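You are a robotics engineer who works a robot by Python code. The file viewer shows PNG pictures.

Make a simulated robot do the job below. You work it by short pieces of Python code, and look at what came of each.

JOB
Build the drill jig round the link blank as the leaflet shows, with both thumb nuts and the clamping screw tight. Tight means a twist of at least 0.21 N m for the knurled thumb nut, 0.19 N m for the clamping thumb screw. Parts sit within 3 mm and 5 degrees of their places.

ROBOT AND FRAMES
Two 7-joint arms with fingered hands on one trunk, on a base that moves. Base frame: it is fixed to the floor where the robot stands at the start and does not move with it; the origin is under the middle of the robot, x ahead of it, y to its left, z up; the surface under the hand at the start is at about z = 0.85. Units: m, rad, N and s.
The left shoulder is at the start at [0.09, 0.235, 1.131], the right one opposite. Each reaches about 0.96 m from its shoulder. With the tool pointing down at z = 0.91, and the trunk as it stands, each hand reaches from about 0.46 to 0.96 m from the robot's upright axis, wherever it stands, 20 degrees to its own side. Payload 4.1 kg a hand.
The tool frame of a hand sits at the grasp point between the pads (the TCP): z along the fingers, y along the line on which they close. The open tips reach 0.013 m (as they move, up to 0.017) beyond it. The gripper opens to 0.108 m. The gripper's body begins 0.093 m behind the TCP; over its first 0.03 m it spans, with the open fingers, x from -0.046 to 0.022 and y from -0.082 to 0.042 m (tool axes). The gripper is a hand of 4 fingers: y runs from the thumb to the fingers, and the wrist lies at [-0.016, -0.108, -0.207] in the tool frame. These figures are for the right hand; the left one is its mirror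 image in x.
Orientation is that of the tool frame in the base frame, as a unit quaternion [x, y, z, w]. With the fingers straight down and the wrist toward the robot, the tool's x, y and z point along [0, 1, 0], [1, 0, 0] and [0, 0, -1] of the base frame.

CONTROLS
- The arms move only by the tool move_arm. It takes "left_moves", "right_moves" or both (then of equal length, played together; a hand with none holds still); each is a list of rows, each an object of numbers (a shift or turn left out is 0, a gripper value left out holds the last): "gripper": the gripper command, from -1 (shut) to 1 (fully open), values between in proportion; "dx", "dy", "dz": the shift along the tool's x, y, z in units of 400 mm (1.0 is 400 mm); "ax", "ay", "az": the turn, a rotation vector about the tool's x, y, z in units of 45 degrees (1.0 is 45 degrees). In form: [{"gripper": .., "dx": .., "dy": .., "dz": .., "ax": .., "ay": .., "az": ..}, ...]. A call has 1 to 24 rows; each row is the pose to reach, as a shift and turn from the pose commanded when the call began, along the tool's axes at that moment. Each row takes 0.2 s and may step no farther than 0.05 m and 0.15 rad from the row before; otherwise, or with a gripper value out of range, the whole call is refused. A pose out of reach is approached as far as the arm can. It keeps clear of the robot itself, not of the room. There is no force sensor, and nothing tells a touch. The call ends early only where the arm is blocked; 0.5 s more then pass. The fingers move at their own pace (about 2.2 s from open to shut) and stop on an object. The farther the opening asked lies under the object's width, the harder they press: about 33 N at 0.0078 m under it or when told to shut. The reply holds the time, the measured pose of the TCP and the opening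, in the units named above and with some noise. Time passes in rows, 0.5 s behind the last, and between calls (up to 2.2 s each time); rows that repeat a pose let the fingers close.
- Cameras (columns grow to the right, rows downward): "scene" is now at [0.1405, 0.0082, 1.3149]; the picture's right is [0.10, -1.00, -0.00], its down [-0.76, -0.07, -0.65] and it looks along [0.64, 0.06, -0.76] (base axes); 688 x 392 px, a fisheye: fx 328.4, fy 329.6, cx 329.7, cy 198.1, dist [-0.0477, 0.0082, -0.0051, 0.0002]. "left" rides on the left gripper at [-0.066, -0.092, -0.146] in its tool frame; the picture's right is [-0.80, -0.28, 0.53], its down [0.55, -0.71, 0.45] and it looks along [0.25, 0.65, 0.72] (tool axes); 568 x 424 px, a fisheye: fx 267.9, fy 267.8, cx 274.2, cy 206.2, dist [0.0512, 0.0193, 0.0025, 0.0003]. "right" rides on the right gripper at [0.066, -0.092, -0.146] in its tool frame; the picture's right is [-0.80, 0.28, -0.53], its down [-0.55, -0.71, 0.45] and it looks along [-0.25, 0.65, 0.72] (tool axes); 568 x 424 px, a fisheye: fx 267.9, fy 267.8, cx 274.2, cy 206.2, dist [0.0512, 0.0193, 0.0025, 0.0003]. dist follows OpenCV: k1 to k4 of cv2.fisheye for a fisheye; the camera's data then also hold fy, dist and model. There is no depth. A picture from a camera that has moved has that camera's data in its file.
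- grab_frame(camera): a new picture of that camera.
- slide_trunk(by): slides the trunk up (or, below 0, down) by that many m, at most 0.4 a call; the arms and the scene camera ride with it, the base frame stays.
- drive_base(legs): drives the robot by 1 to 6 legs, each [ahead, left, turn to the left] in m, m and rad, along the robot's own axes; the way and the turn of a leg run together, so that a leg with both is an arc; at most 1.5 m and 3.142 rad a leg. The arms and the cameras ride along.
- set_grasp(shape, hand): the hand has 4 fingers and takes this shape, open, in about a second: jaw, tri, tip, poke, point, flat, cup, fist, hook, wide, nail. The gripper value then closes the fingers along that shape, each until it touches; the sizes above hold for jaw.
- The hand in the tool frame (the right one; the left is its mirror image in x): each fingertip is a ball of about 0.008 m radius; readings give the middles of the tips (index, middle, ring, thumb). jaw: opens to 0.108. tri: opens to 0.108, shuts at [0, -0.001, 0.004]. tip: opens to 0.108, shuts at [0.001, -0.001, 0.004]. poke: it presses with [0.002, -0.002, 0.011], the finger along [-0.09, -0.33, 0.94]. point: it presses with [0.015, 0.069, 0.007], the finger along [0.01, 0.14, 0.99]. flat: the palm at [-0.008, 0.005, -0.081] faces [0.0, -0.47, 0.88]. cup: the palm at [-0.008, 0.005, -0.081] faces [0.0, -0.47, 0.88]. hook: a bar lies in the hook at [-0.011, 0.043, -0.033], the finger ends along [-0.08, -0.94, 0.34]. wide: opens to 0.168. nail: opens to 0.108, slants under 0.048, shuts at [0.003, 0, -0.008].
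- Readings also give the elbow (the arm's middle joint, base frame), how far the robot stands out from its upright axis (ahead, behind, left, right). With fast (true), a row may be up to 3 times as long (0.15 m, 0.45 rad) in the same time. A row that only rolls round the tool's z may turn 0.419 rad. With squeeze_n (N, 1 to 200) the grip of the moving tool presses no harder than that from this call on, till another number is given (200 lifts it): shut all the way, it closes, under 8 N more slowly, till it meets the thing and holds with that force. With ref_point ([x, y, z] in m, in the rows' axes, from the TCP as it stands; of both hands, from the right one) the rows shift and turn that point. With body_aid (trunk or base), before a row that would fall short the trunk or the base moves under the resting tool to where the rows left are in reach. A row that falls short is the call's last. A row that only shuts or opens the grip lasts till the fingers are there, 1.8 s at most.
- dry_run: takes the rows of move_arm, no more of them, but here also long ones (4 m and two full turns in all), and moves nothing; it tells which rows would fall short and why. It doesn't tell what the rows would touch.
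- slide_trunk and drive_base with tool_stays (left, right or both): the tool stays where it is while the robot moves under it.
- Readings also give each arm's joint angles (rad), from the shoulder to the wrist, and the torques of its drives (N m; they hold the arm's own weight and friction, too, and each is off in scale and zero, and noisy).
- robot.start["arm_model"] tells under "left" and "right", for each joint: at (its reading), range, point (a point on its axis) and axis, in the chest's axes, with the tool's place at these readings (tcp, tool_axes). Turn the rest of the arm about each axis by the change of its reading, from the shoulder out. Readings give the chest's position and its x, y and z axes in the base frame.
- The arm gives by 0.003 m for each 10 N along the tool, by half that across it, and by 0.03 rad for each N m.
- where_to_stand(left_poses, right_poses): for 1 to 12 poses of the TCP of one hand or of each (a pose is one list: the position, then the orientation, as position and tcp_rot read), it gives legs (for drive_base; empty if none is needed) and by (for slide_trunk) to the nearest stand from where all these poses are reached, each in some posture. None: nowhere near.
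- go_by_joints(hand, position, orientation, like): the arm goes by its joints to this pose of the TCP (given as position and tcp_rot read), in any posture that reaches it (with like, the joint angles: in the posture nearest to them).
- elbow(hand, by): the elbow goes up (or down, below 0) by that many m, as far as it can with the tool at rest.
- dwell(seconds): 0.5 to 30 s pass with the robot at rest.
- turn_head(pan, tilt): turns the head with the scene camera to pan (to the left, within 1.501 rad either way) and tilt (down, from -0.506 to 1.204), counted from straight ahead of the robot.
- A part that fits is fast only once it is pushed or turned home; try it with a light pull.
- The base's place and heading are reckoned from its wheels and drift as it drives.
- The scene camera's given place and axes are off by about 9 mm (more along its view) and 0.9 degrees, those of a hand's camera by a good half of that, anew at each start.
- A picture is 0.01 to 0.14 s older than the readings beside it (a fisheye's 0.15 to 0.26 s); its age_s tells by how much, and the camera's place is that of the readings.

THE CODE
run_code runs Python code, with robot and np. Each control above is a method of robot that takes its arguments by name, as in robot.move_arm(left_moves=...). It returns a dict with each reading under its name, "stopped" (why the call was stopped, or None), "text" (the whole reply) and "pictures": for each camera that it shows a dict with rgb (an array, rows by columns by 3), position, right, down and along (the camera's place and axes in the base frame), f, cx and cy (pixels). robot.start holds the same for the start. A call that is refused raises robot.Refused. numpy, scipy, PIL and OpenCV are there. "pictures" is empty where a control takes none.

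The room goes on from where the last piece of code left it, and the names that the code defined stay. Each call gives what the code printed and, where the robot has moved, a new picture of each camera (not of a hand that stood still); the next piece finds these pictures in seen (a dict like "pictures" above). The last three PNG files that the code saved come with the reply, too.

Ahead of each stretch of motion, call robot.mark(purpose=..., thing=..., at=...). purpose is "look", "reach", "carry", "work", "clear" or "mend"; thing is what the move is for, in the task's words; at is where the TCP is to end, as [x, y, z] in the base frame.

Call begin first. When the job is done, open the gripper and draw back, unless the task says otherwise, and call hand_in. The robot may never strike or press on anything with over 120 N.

Request:
begin()

```text
The code runs in /workdir/runs/start0.
time_s: 0.0
left_position: [0.6166, 0.2723, 1.1314]
left_tcp_rot: [0.707, 0.707, 0.0, -0.001]
left_finger_gap: 0.1077
left_shape: jaw
left_fingertips: [[-0.0099, 0.061, 0.0047], [0.0102, 0.0622, 0.0044], [0.0291, 0.0615, 0.0002], [0.0065, -0.0609, 0.0014]]
left_joint angles: [1.161, 1.105, -0.463, 2.108, 1.216, -1.845, 1.026]
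left_joint torques: [18.32, 9.7, 6.54, 1.14, -0.82, 0.61, -0.1]
left_elbow: [0.3555, 0.513, 1.1292]
right_position: [0.5118, -0.2298, 1.1318]
right_tcp_rot: [0.707, 0.707, 0.0, -0.001]
right_finger_gap: 0.1078
right_shape: jaw
right_fingertips: [[0.0093, 0.0609, 0.0047], [-0.0101, 0.0618, 0.0037], [-0.0282, 0.0622, 0.0002], [-0.0059, -0.061, 0.002]]
right_joint angles: [1.339, 1.278, -0.55, 2.044, -1.73, 1.778, -2.15]
right_joint torques: [14.76, 6.26, 7.32, -2.01, -0.07, -0.18, 0.01]
right_elbow: [0.3208, -0.536, 1.1995]
trunk travel left (down, up): [-0.625, 0.315]
robot x, y, heading: [-0.0019, 0.0008, 0.0]
stands out: [0.699, 0.289, 0.595, 0.616]
chest position: [0.0044, -0.0004, 1.1181]
chest axes: [[1.0, 0.0, -0.0039], [0.0, 1.0, 0.0], [0.0039, 0.0, 1.0]]
head pan, tilt: [0.096, 0.864]
at 0 s; pictures: scene, right, left
```

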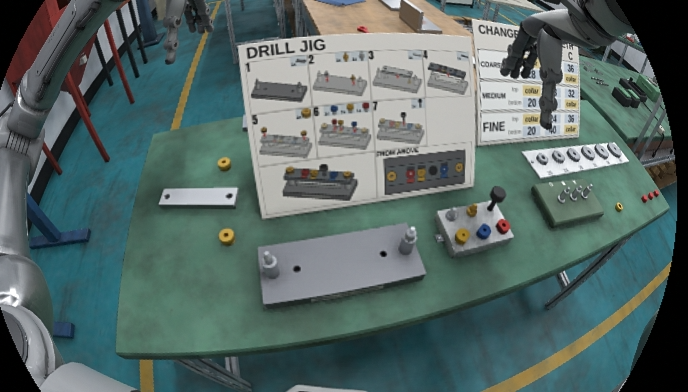

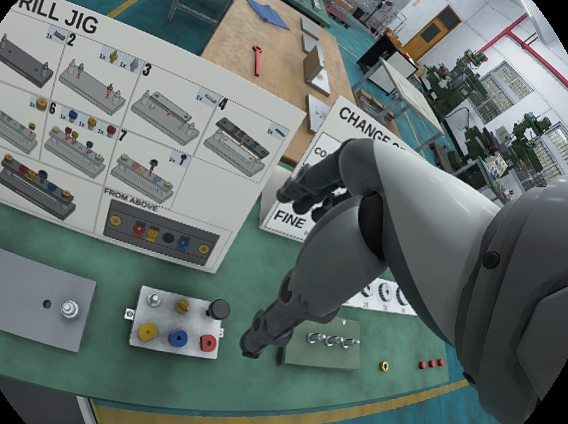

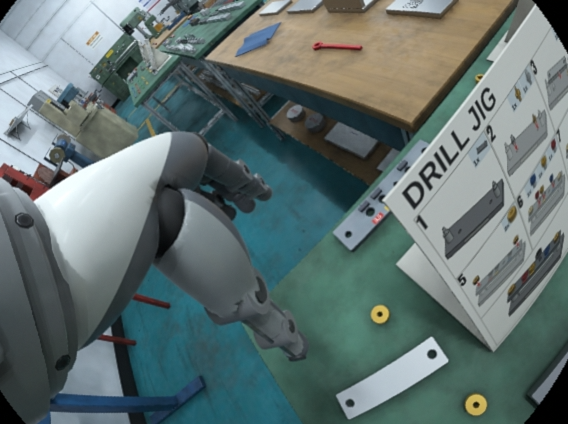

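```python
import numpy as np, cv2
from PIL import Image
print(robot.start.keys())
P=robot.start['pictures']
for k,v in P.items():
    print(k,{a:(b if a!='rgb' else b.shape) for a,b in v.items()})
def crop(img,x0,y0,x1,y1,s,name):
    c=img[y0:y1,x0:x1]
    c=cv2.resize(c,None,fx=s,fy=s,interpolation=cv2.INTER_CUBIC)
    Image.fromarray(c).save(name)
crop(P['scene']['rgb'],230,25,490,225,5,'a.png')
crop(P['right']['rgb'],0,0,310,280,4,'b.png')
crop(P['left']['rgb'],320,20,568,424,3,'c.png')
print(robot.start['arm_model'])
```

```text
dict_keys(['stopped', 'text', 'time_s', 'left_position', 'left_tcp_rot', 'left_finger_gap', 'left_shape', 'left_fingertips', 'left_joint angles', 'left_joint torques', 'left_elbow', 'right_position', 'right_tcp_rot', 'right_finger_gap', 'right_shape', 'right_fingertips', 'right_joint angles', 'right_joint torques', 'right_elbow', 'trunk travel left (down, up)', 'robot x, y, heading', 'stands out', 'chest position', 'chest axes', 'head pan, tilt', 'pictures', 'arm_model'])
scene {'position': array([0.1405, 0.0082, 1.3149]), 'right': array([ 9.540e-02, -9.954e-01, -4.000e-04]), 'down': array([-0.7597, -0.0726, -0.6463]), 'along': array([ 0.6433,  0.062 , -0.7631]), 'f': 328.4, 'cx': 329.7, 'cy': 198.1, 'fy': 329.6, 'dist': array([-0.0477,  0.0082, -0.0051,  0.0002]), 'model': 'fisheye', 'age_s': 0.179, 'rgb': (392, 688, 3)}
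right {'position': array([ 0.4212, -0.1658,  1.276 ]), 'right': array([ 0.285 , -0.7973,  0.532 ]), 'down': array([-0.7057, -0.5502, -0.4466]), 'along': array([ 0.6488, -0.2481, -0.7194]), 'f': 267.9, 'cx': 274.2, 'cy': 206.2, 'fy': 267.8, 'dist': array([0.0512, 0.0193, 0.0025, 0.0003]), 'model': 'fisheye', 'age_s': 0.203, 'rgb': (424, 568, 3)}
left {'position': array([0.5254, 0.207 , 1.2776]), 'right': array([-0.2826, -0.7981, -0.5321]), 'down': array([-0.7065,  0.5485, -0.4474]), 'along': array([ 0.6488,  0.2495, -0.7189]), 'f': 267.9, 'cx': 274.2, 'cy': 206.2, 'fy': 267.8, 'dist': array([0.0512, 0.0193, 0.0025, 0.0003]), 'model': 'fisheye', 'age_s': 0.179, 'rgb': (424, 568, 3)}
{'left': {'at': [1.15995, 1.1041, -0.46216, 2.10853, 1.21597, -1.84411, 1.02678], 'range': [[-1.15192, 2.96706], [-0.40143, 2.56563], [-2.56563, 2.56563], [0.03491, 2.51327], [-2.86234, 2.86234], [-2.00713, 2.00713], [-3.00197, 3.00197]], 'point': [[0.0656, 0.1657, 0.0006], [0.0855, 0.2354, 0.0131], [0.1586, 0.3239, 0.0074], [0.3496, 0.5144, 0.0123], [0.4018, 0.4402, 0.0748], [0.4983, 0.289, 0.2247], [0.5317, 0.289, 0.181]], 'axis': [[0.0012, -0.9553, -0.2955], [0.3959, -0.2709, 0.8774], [-0.6362, -0.7699, 0.0494], [0.4161, -0.3964, -0.8184], [-0.2321, 0.8239, -0.5171], [-0.6798, -0.5176, -0.5196], [-0.6072, -0.0001, 0.7945]], 'slides': [False, False, False, False, False, False, False], 'tcp': [0.6079, 0.2728, 0.0185], 'tool_axes': [[0.0, 1.0, 0.0001], [1.0, 0.0, 0.0068], [0.0068, 0.0001, -1.0]]}, 'right': {'at': [1.33849, 1.27671, -0.55013, 2.04465, -1.72892, 1.77884, -2.14955], 'range': [[-1.15192, 2.96706], [-0.40143, 2.56563], [-2.56563, 2.56563], [0.03491, 2.51327], [-2.86234, 2.86234], [-2.00713, 2.00713], [-3.00197, 3.00197]], 'point': [[0.0656, -0.1656, 0.0006], [0.0867, -0.2343, 0.0166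], [0.1492, -0.3296, 0.0309], [0.3145, -0.5364, 0.0835], [0.3702, -0.466, 0.1474], [0.394, -0.2464, 0.2241], [0.4274, -0.2464, 0.1804]], 'axis': [[-0.0012, -0.9553, 0.2955], [-0.2265, -0.2876, -0.9306], [0.5442, -0.8298, 0.124], [-0.5702, -0.2574, 0.7801], [0.2993, 0.8193, 0.4891], [-0.6656, 0.5465, -0.5082], [0.6071, 0.0005, -0.7946]], 'slides': [False, False, False, False, False, False, False], 'tcp': [0.5036, -0.2301, 0.0179], 'tool_axes': [[-0.0007, 1.0, 0.0], [1.0, 0.0007, 0.0066], [0.0066, 0.0, -1.0]]}}
at 0 s; pictures: a.png, b.png, c.png
```

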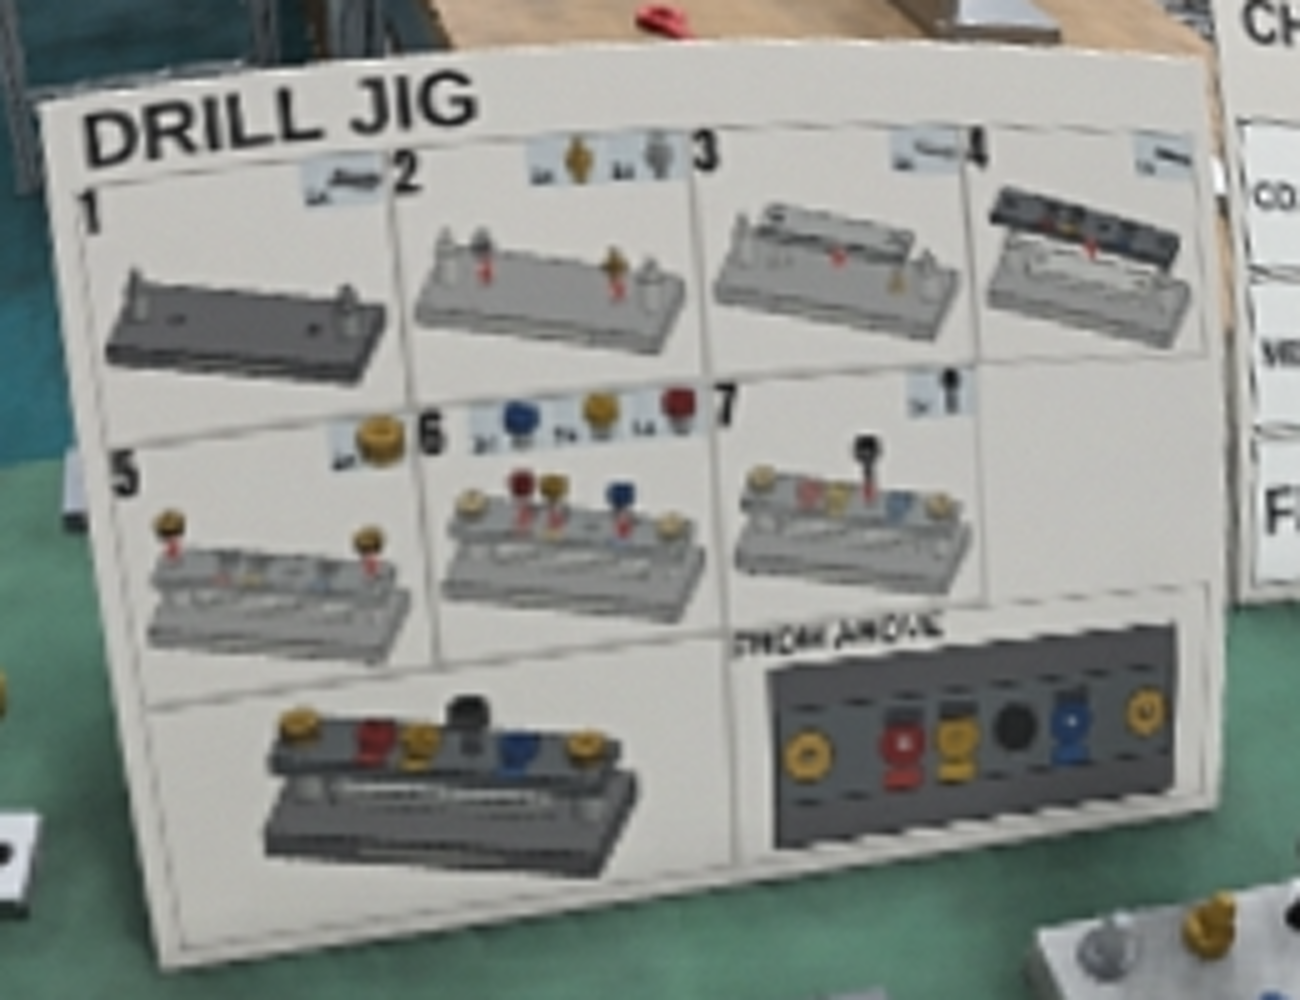

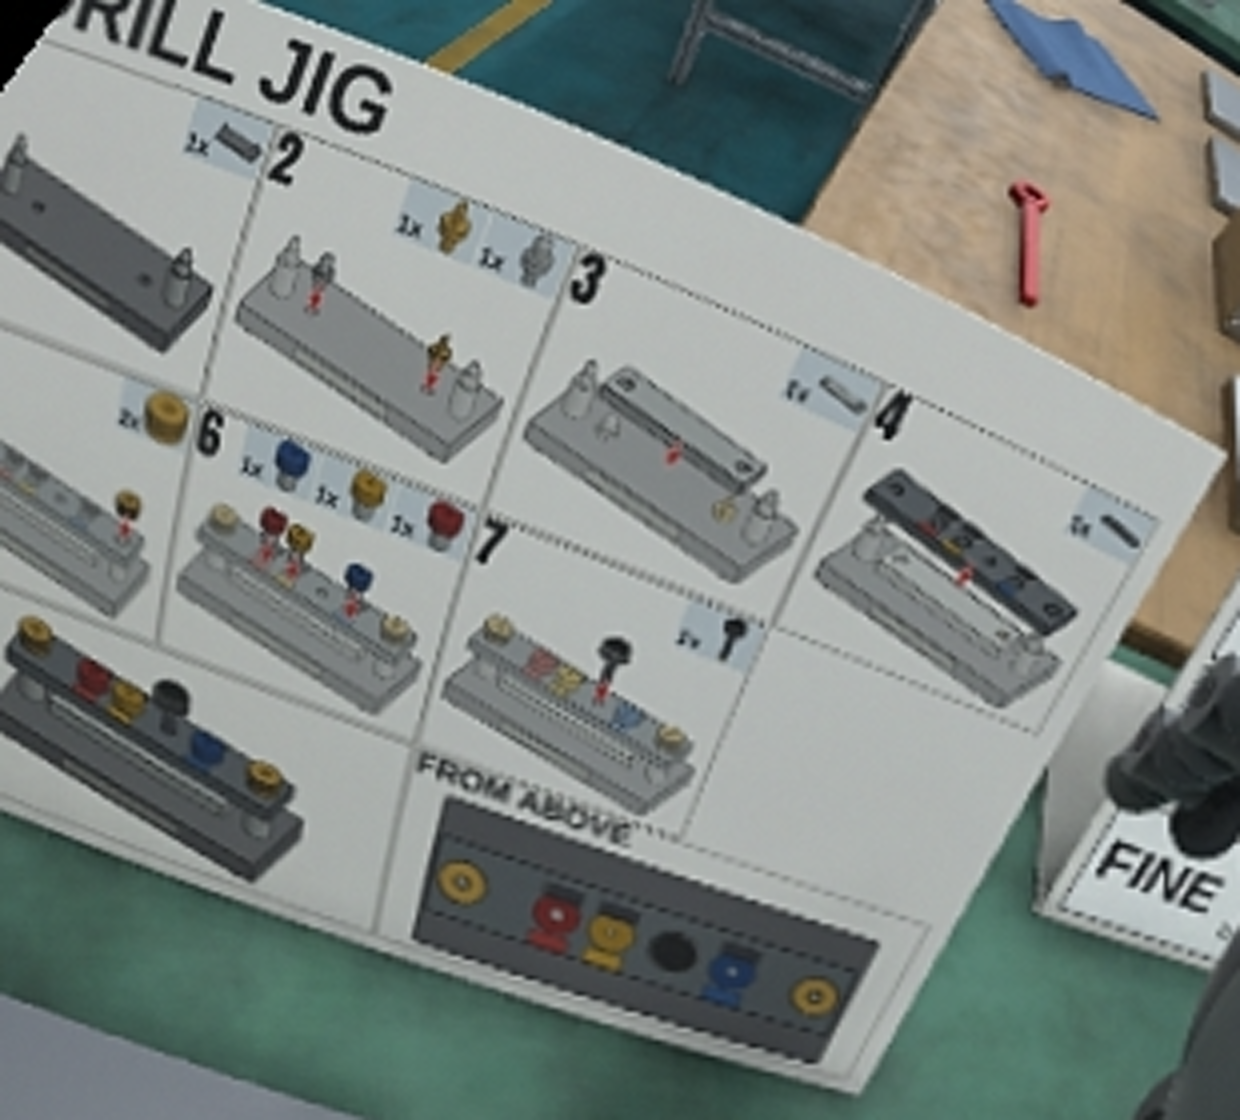

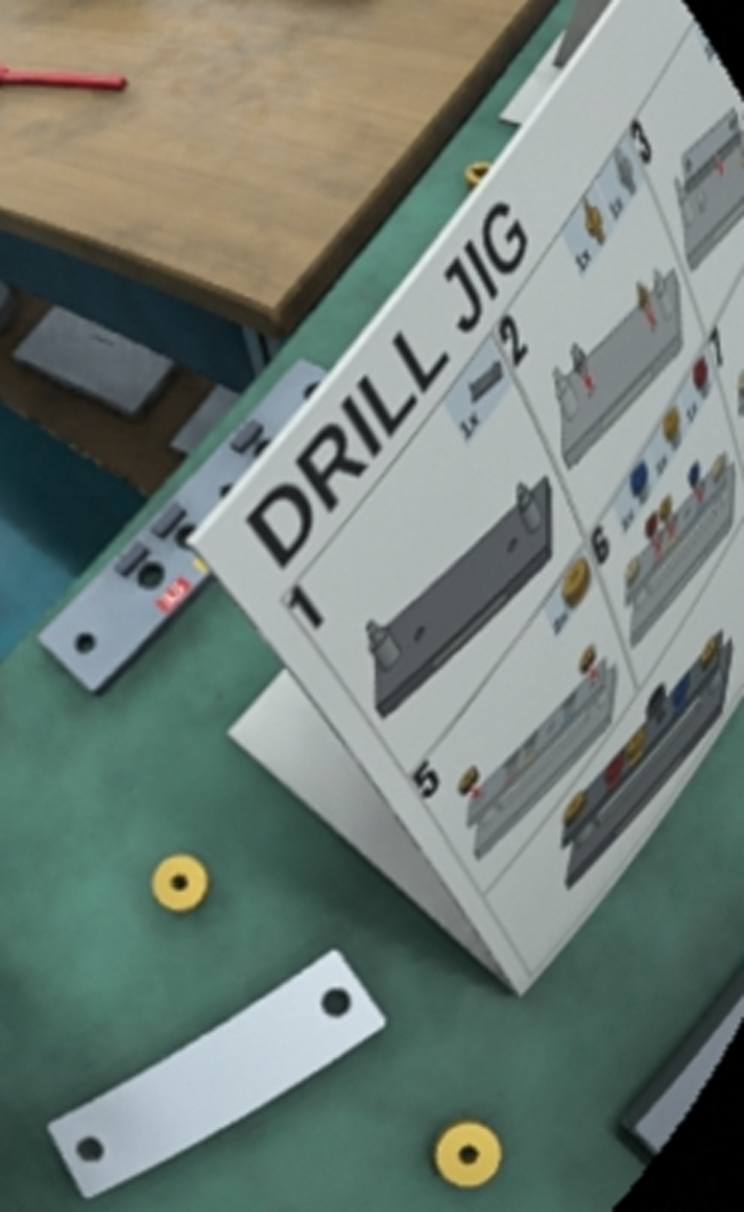

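```python
from scipy.spatial.transform import Rotation as R
from scipy.optimize import least_squares
def ray(c,u,v):
    x=(u-c['cx'])/c['f']; y=(v-c['cy'])/c['fy']
    td=np.hypot(x,y); k=c['dist']; th=td
    for i in range(20):
        f=th*(1+k[0]*th**2+k[1]*th**4+k[2]*th**6+k[3]*th**8)-td
        df=1+3*k[0]*th**2+5*k[1]*th**4+7*k[2]*th**6+9*k[3]*th**8
        th-=f/df
    s=np.sin(th)/td if td>1e-9 else 1
    d=x*s*c['right']+y*s*c['down']+np.cos(th)*c['along']
    return d/np.linalg.norm(d)
def onz(c,u,v,z):
    d=ray(c,u,v); p=c['position']; return p+d*(z-p[2])/d[2]
def proj(c,X):
    X=np.asarray(X,float); d=X-c['position']
    x=d@c['right']; y=d@c['down']; z=d@c['along']
    r=np.hypot(x,y); th=np.arctan2(r,z); k=c['dist']
    td=th*(1+k[0]*th**2+k[1]*th**4+k[2]*th**6+k[3]*th**8)
    r=np.maximum(r,1e-12)
    return np.stack([c['cx']+c['f']*td*x/r, c['cy']+c['fy']*td*y/r],-1)
def tri(obs):
    A=np.zeros((3,3)); b=np.zeros(3)
    for c,u,v in obs:
        d=ray(c,u,v); M=np.eye(3)-np.outer(d,d); A+=M; b+=M@c['position']
    X=np.linalg.solve(A,b)
    return X,[np.round(proj(c,X)-[u,v],1) for c,u,v in obs]
def zoom(c,x0,y0,x1,y1,s,name,pts=None,grid=10):
    img=c['rgb'] if isinstance(c,dict) else c
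    a=cv2.resize(img[y0:y1,x0:x1],None,fx=s,fy=s,interpolation=cv2.INTER_CUBIC).copy()
    if grid:
        for x in range((x0//grid+1)*grid,x1,grid):
            X=int((x-x0+0.5)*s); cv2.line(a,(X,0),(X,8),(255,255,0),1); cv2.putText(a,str(x),(X-12,20),0,0.38,(255,255,0),1)
        for y in range((y0//grid+1)*grid,y1,grid):
            Y=int((y-y0+0.5)*s); cv2.line(a,(0,Y),(8,Y),(255,255,0),1); cv2.putText(a,str(y),(10,Y+4),0,0.38,(255,255,0),1)
    if pts is not None:
        for p in pts:
            cv2.drawMarker(a,(int((p[0]-x0+0.5)*s),int((p[1]-y0+0.5)*s)),(255,0,255),cv2.MARKER_CROSS,8,1)
    Image.fromarray(a).save(name)
def ortho(c,x0,x1,y0,y1,z,res,name=None,step=0.01,ret=False):
    # top view; image up = +x, image left = +y
    xs=np.arange(x1,x0,-res); ys=np.arange(y1,y0,-res)
    X,Y=np.meshgrid(xs,ys,indexing='ij')
    uv=proj(c,np.stack([X,Y,np.full_like(X,z)],-1)).astype(np.float32)
    a=cv2.remap(c['rgb'],uv[...,0],uv[...,1],cv2.INTER_CUBIC)
    if ret: return a
    for x in np.arange(np.ceil(x0/step)*step,x1,step):
        r=int(round((x1-x)/res)); cv2.line(a,(0,r),(8,r),(255,255,0),1); cv2.putText(a,'%.3f'%x,(10,r+4),0,0.35,(255,255,0),1)
    for y in np.arange(np.ceil(y0/step)*step,y1,step):
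        q=int(round((y1-y)/res)); cv2.line(a,(q,0),(q,8),(255,255,0),1); cv2.putText(a,'%.3f'%y,(q-15,20),0,0.35,(255,255,0),1)
    if name: Image.fromarray(a).save(name)
    return a
S0,R0,L0=P['scene'],P['right'],P['left']
zoom(S0,245,175,525,320,5,'a.png',grid=20)
zoom(R0,0,240,250,380,6,'b.png',grid=20)
zoom(L0,325,130,445,260,8,'c.png')
```

```text
at 0 s; pictures: a.png, b.png, c.png
```

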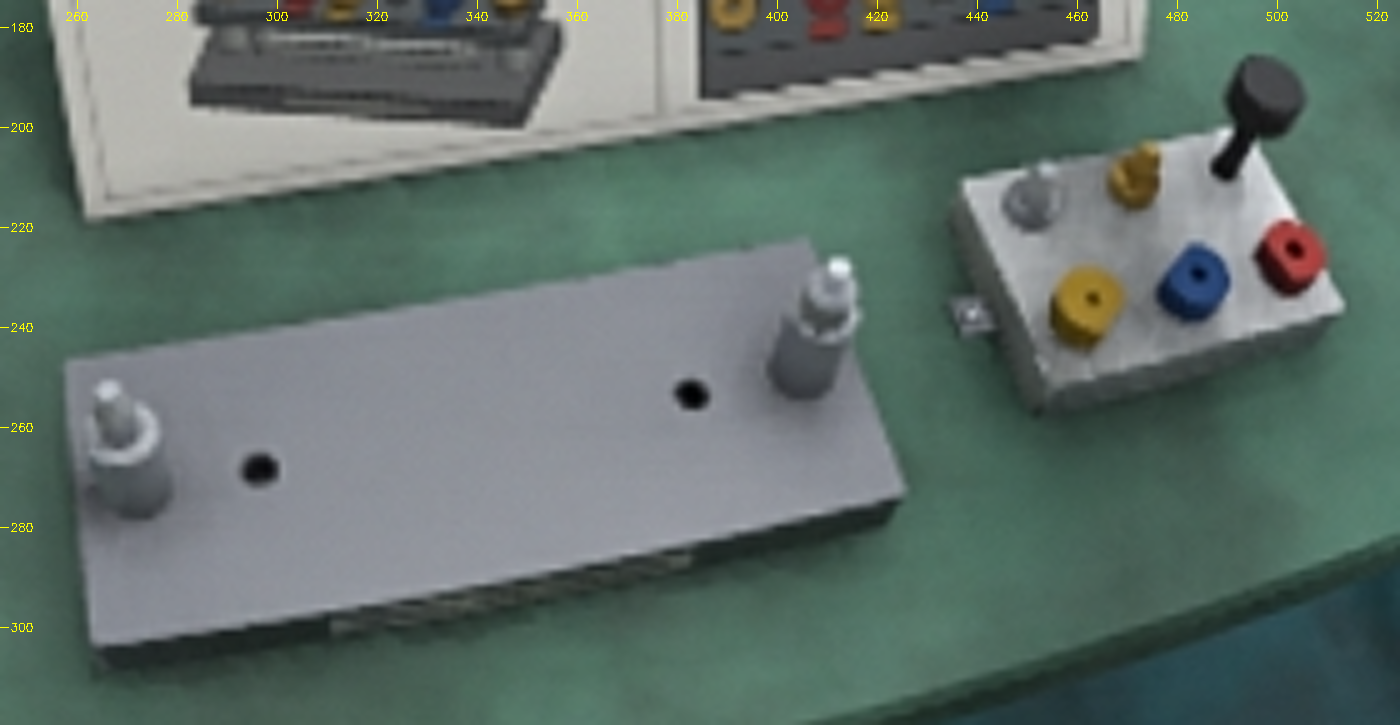

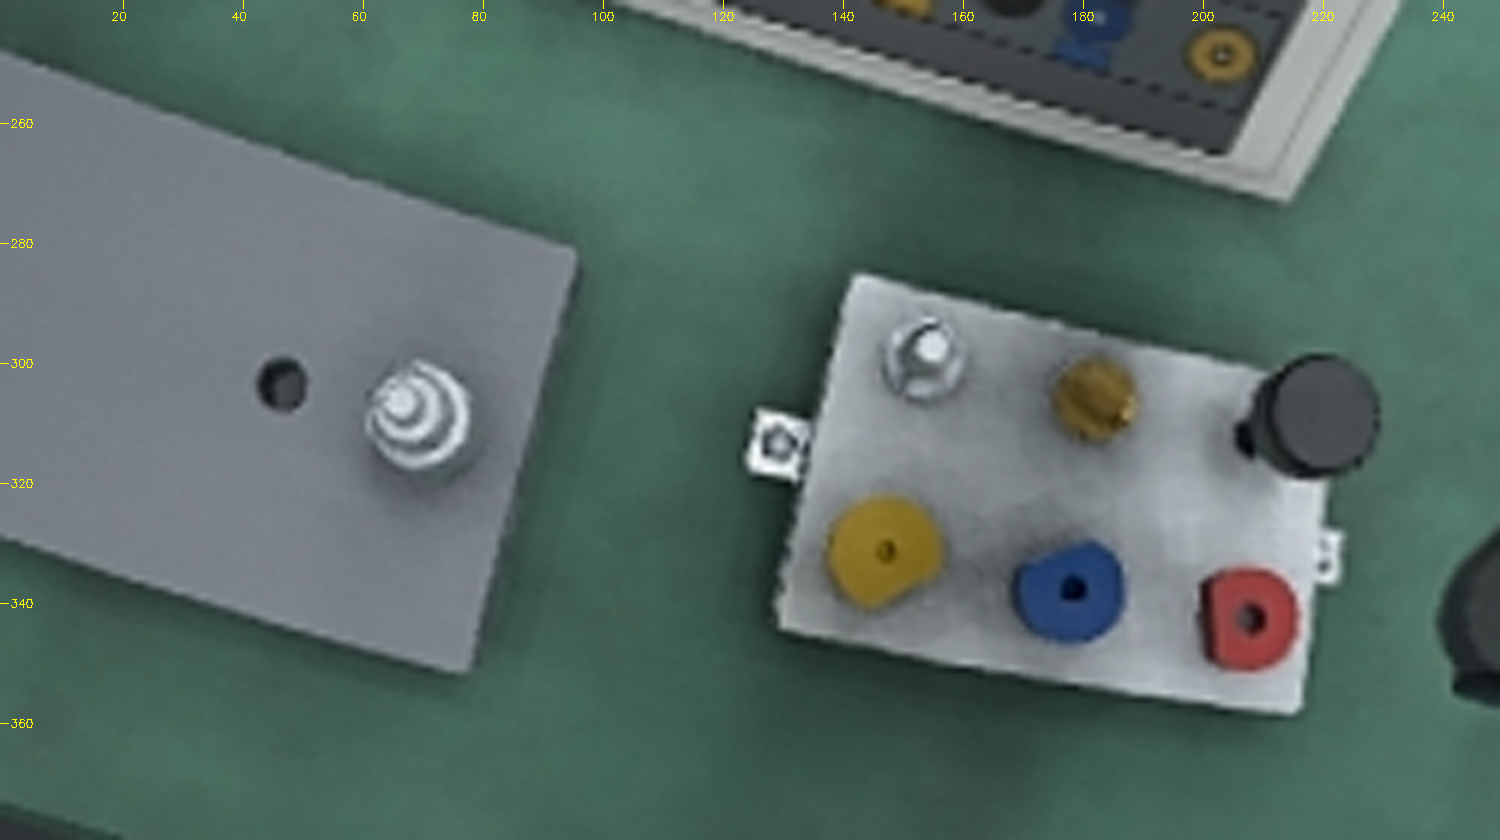

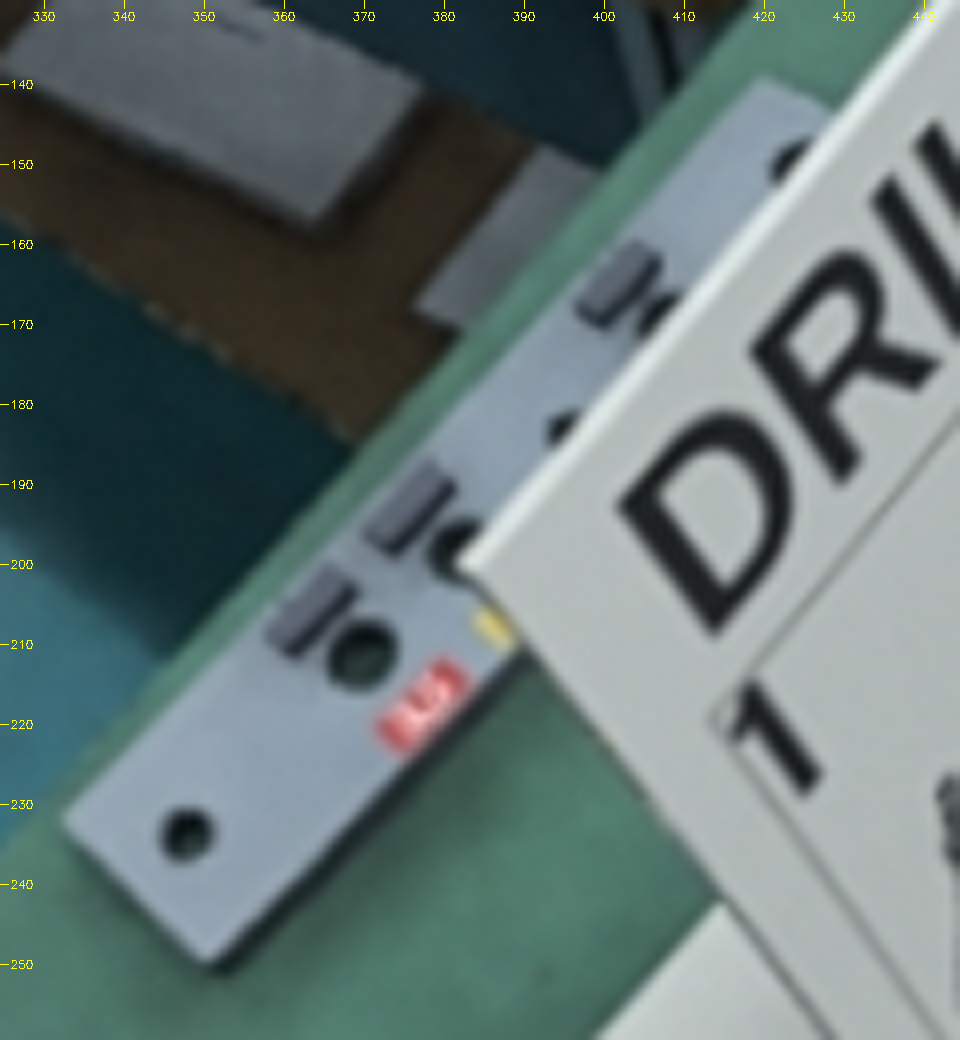

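```python
def grab(cam,n=6):
    fr=[robot.grab_frame(camera=cam) for i in range(n)]
    cs=[f['pictures'][cam] for f in fr]
    c=dict(cs[-1])
    c['rgb']=np.clip(np.mean([x['rgb'].astype(float) for x in cs],0)+0.5,0,255).astype(np.uint8)
    for k in ['position','right','down','along']:
        c[k]=np.mean([x[k] for x in cs],0)
    c['reads']=[{k:v for k,v in f.items() if k not in('pictures','text')} for f in fr]
    c['spread']=np.std([x['position'] for x in cs],0)
    return c
r=robot.grab_frame(camera='scene'); print(r['text']); print(r.keys())
S1=grab('scene');R1=grab('right');L1=grab('left')
print(S1['spread'],R1['spread'],L1['spread'])
print(S1['position'],R1['position'],L1['position'])
ortho(S1,0.3,0.95,-0.6,0.45,0.85,0.0008,'a.png',step=0.05)
ortho(R1,0.3,0.95,-0.6,0.45,0.85,0.0008,'b.png',step=0.05)
ortho(L1,0.3,0.95,-0.6,0.45,0.85,0.0008,'c.png',step=0.05)
```

```text
taken
dict_keys(['stopped', 'text', 'taken', 'pictures'])
[2.77555756e-17 0.00000000e+00 0.00000000e+00] [5.55111512e-17 2.77555756e-17 0.00000000e+00] [0.00000000e+00 0.00000000e+00 2.22044605e-16]
[0.1405 0.0082 1.3149] [ 0.4212 -0.1658  1.276 ] [0.5254 0.207  1.2776]
at 0 s; pictures: a.png, b.png, c.png
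```

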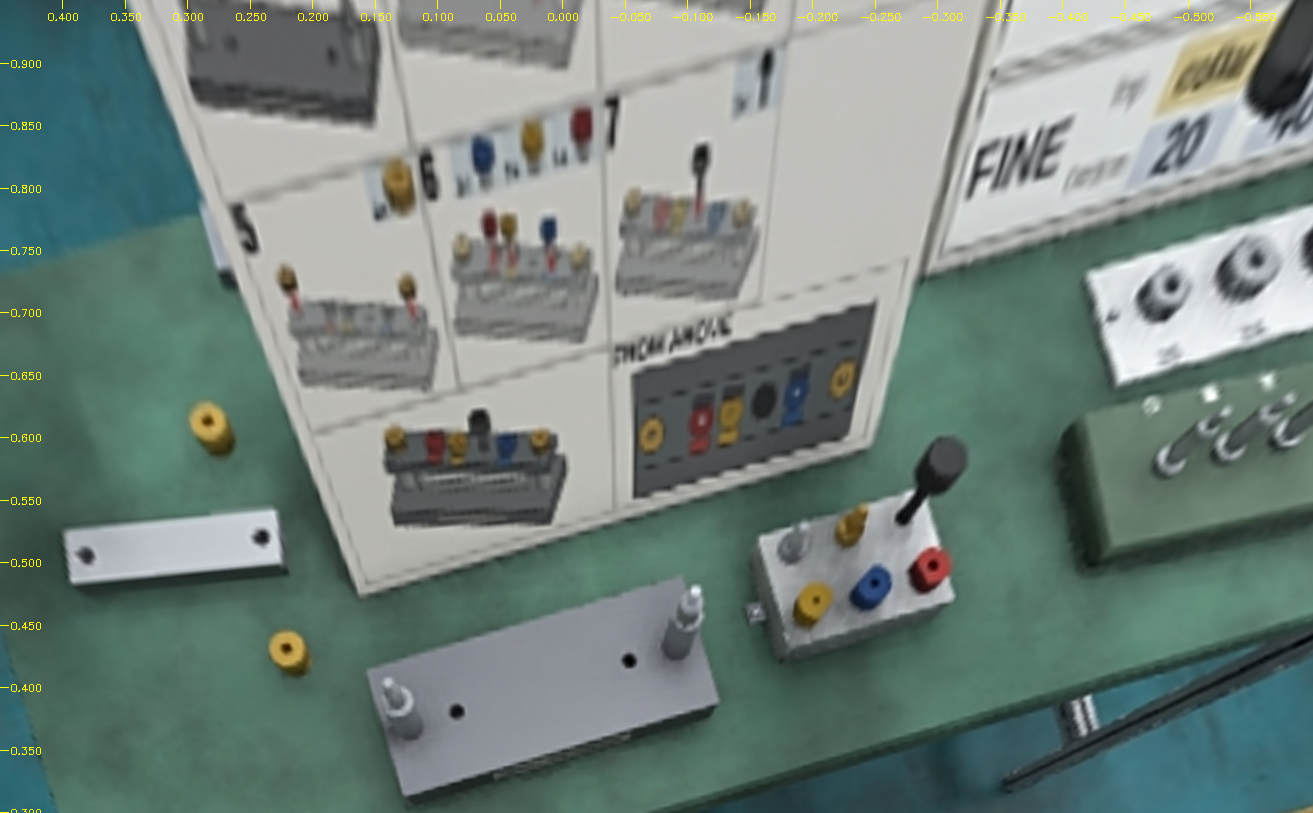

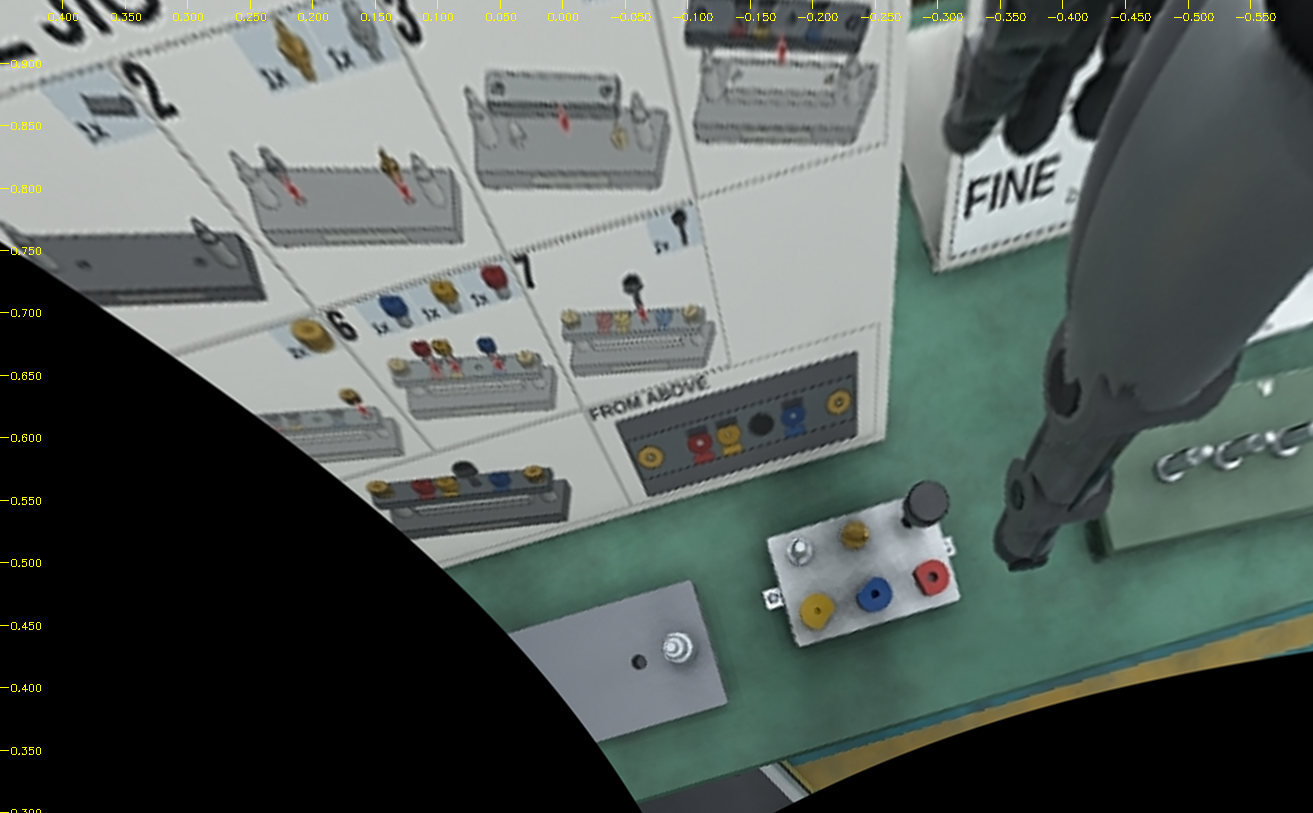

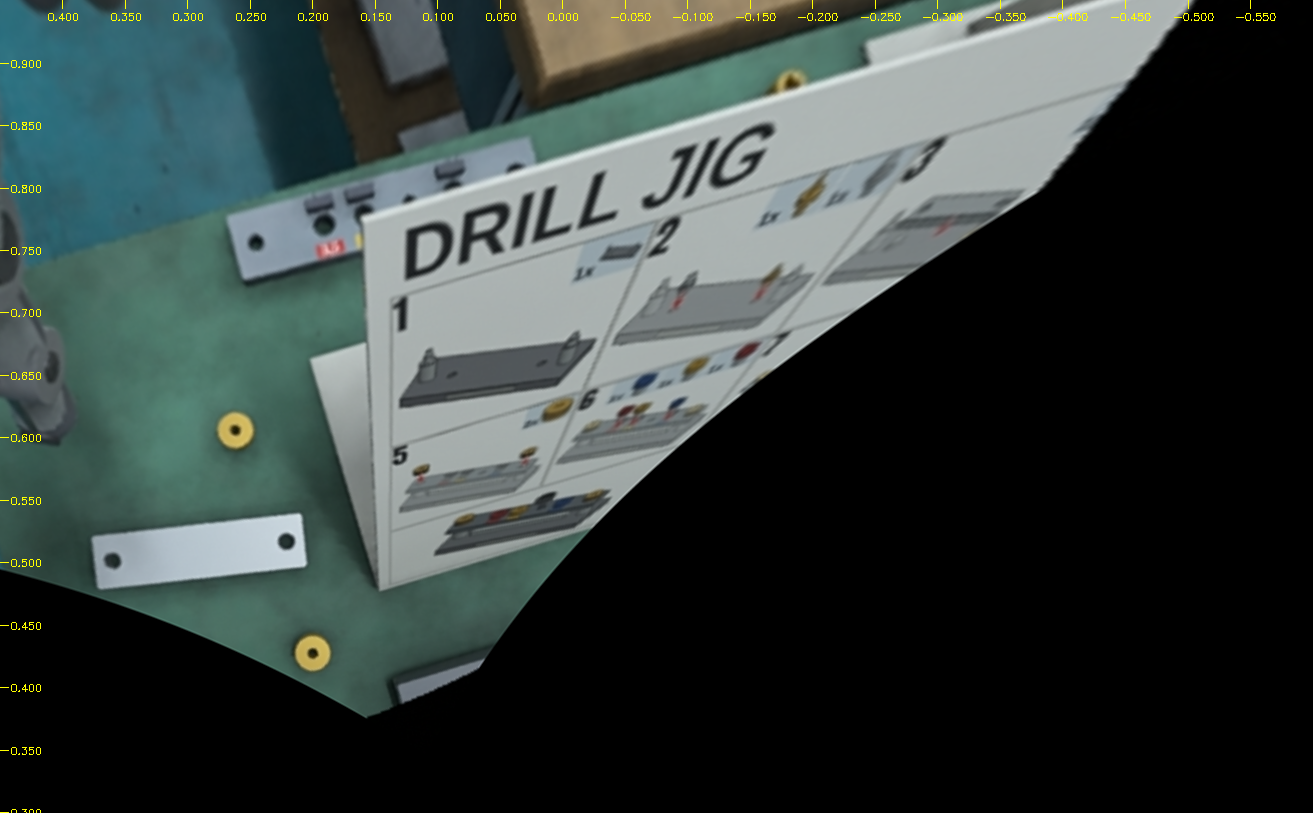

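```python
zoom(S1,150,120,290,255,8,'a.png')
zoom(L1,325,295,515,424,7,'b.png')
zoom(R1,115,275,240,365,11,'c.png')
```

```text
at 0 s; pictures: a.png, b.png, c.png
```

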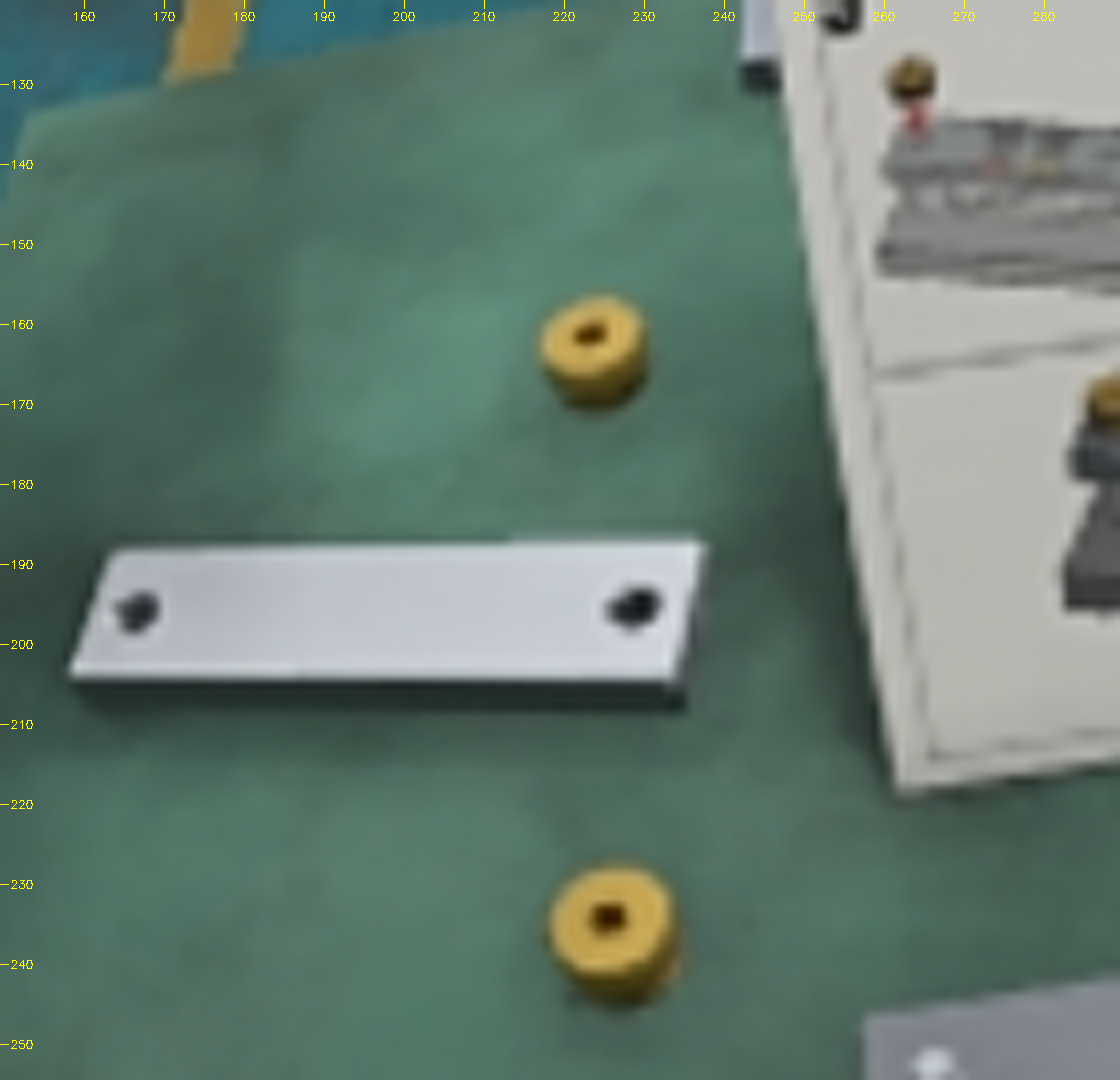

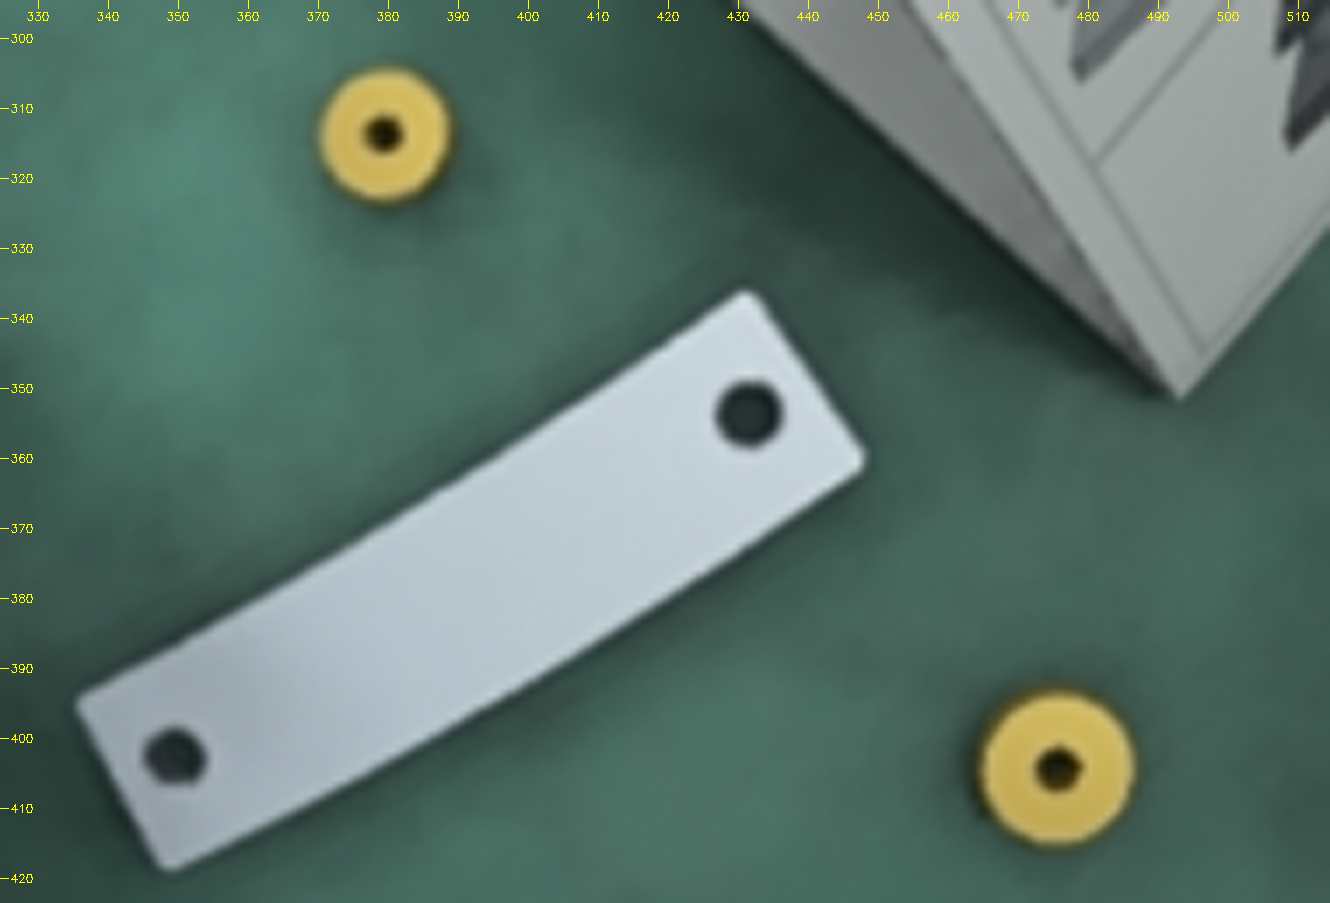

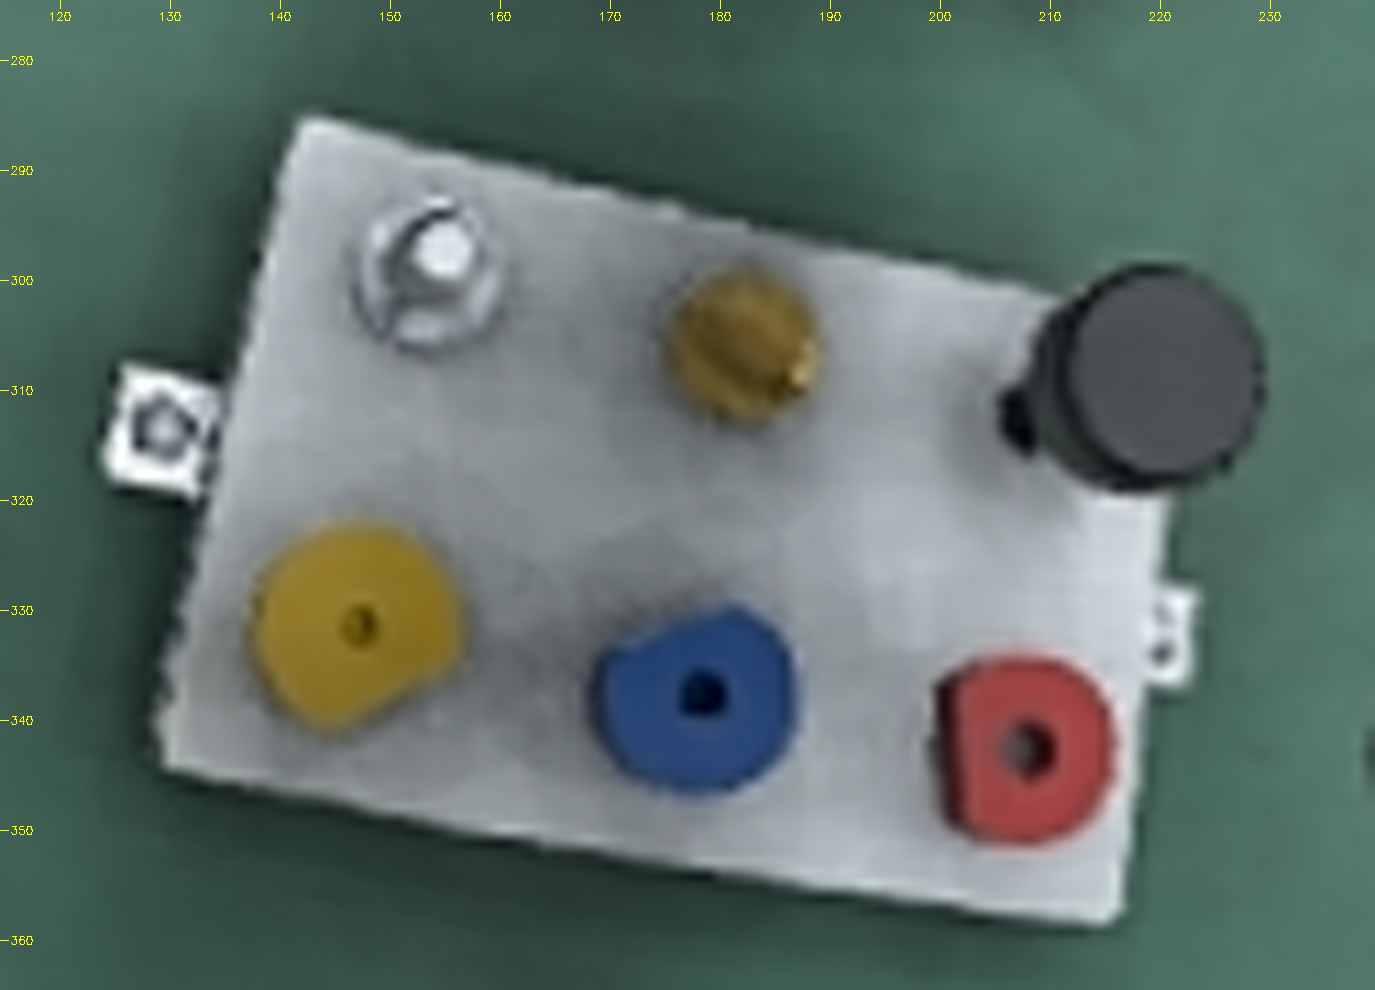

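```python
zoom(S1,250,210,435,312,8,'a.png')
zoom(S1,425,180,525,265,12,'b.png')
zoom(R1,50,30,210,150,9,'c.png')
```

```text
at 0 s; pictures: a.png, b.png, c.png
```

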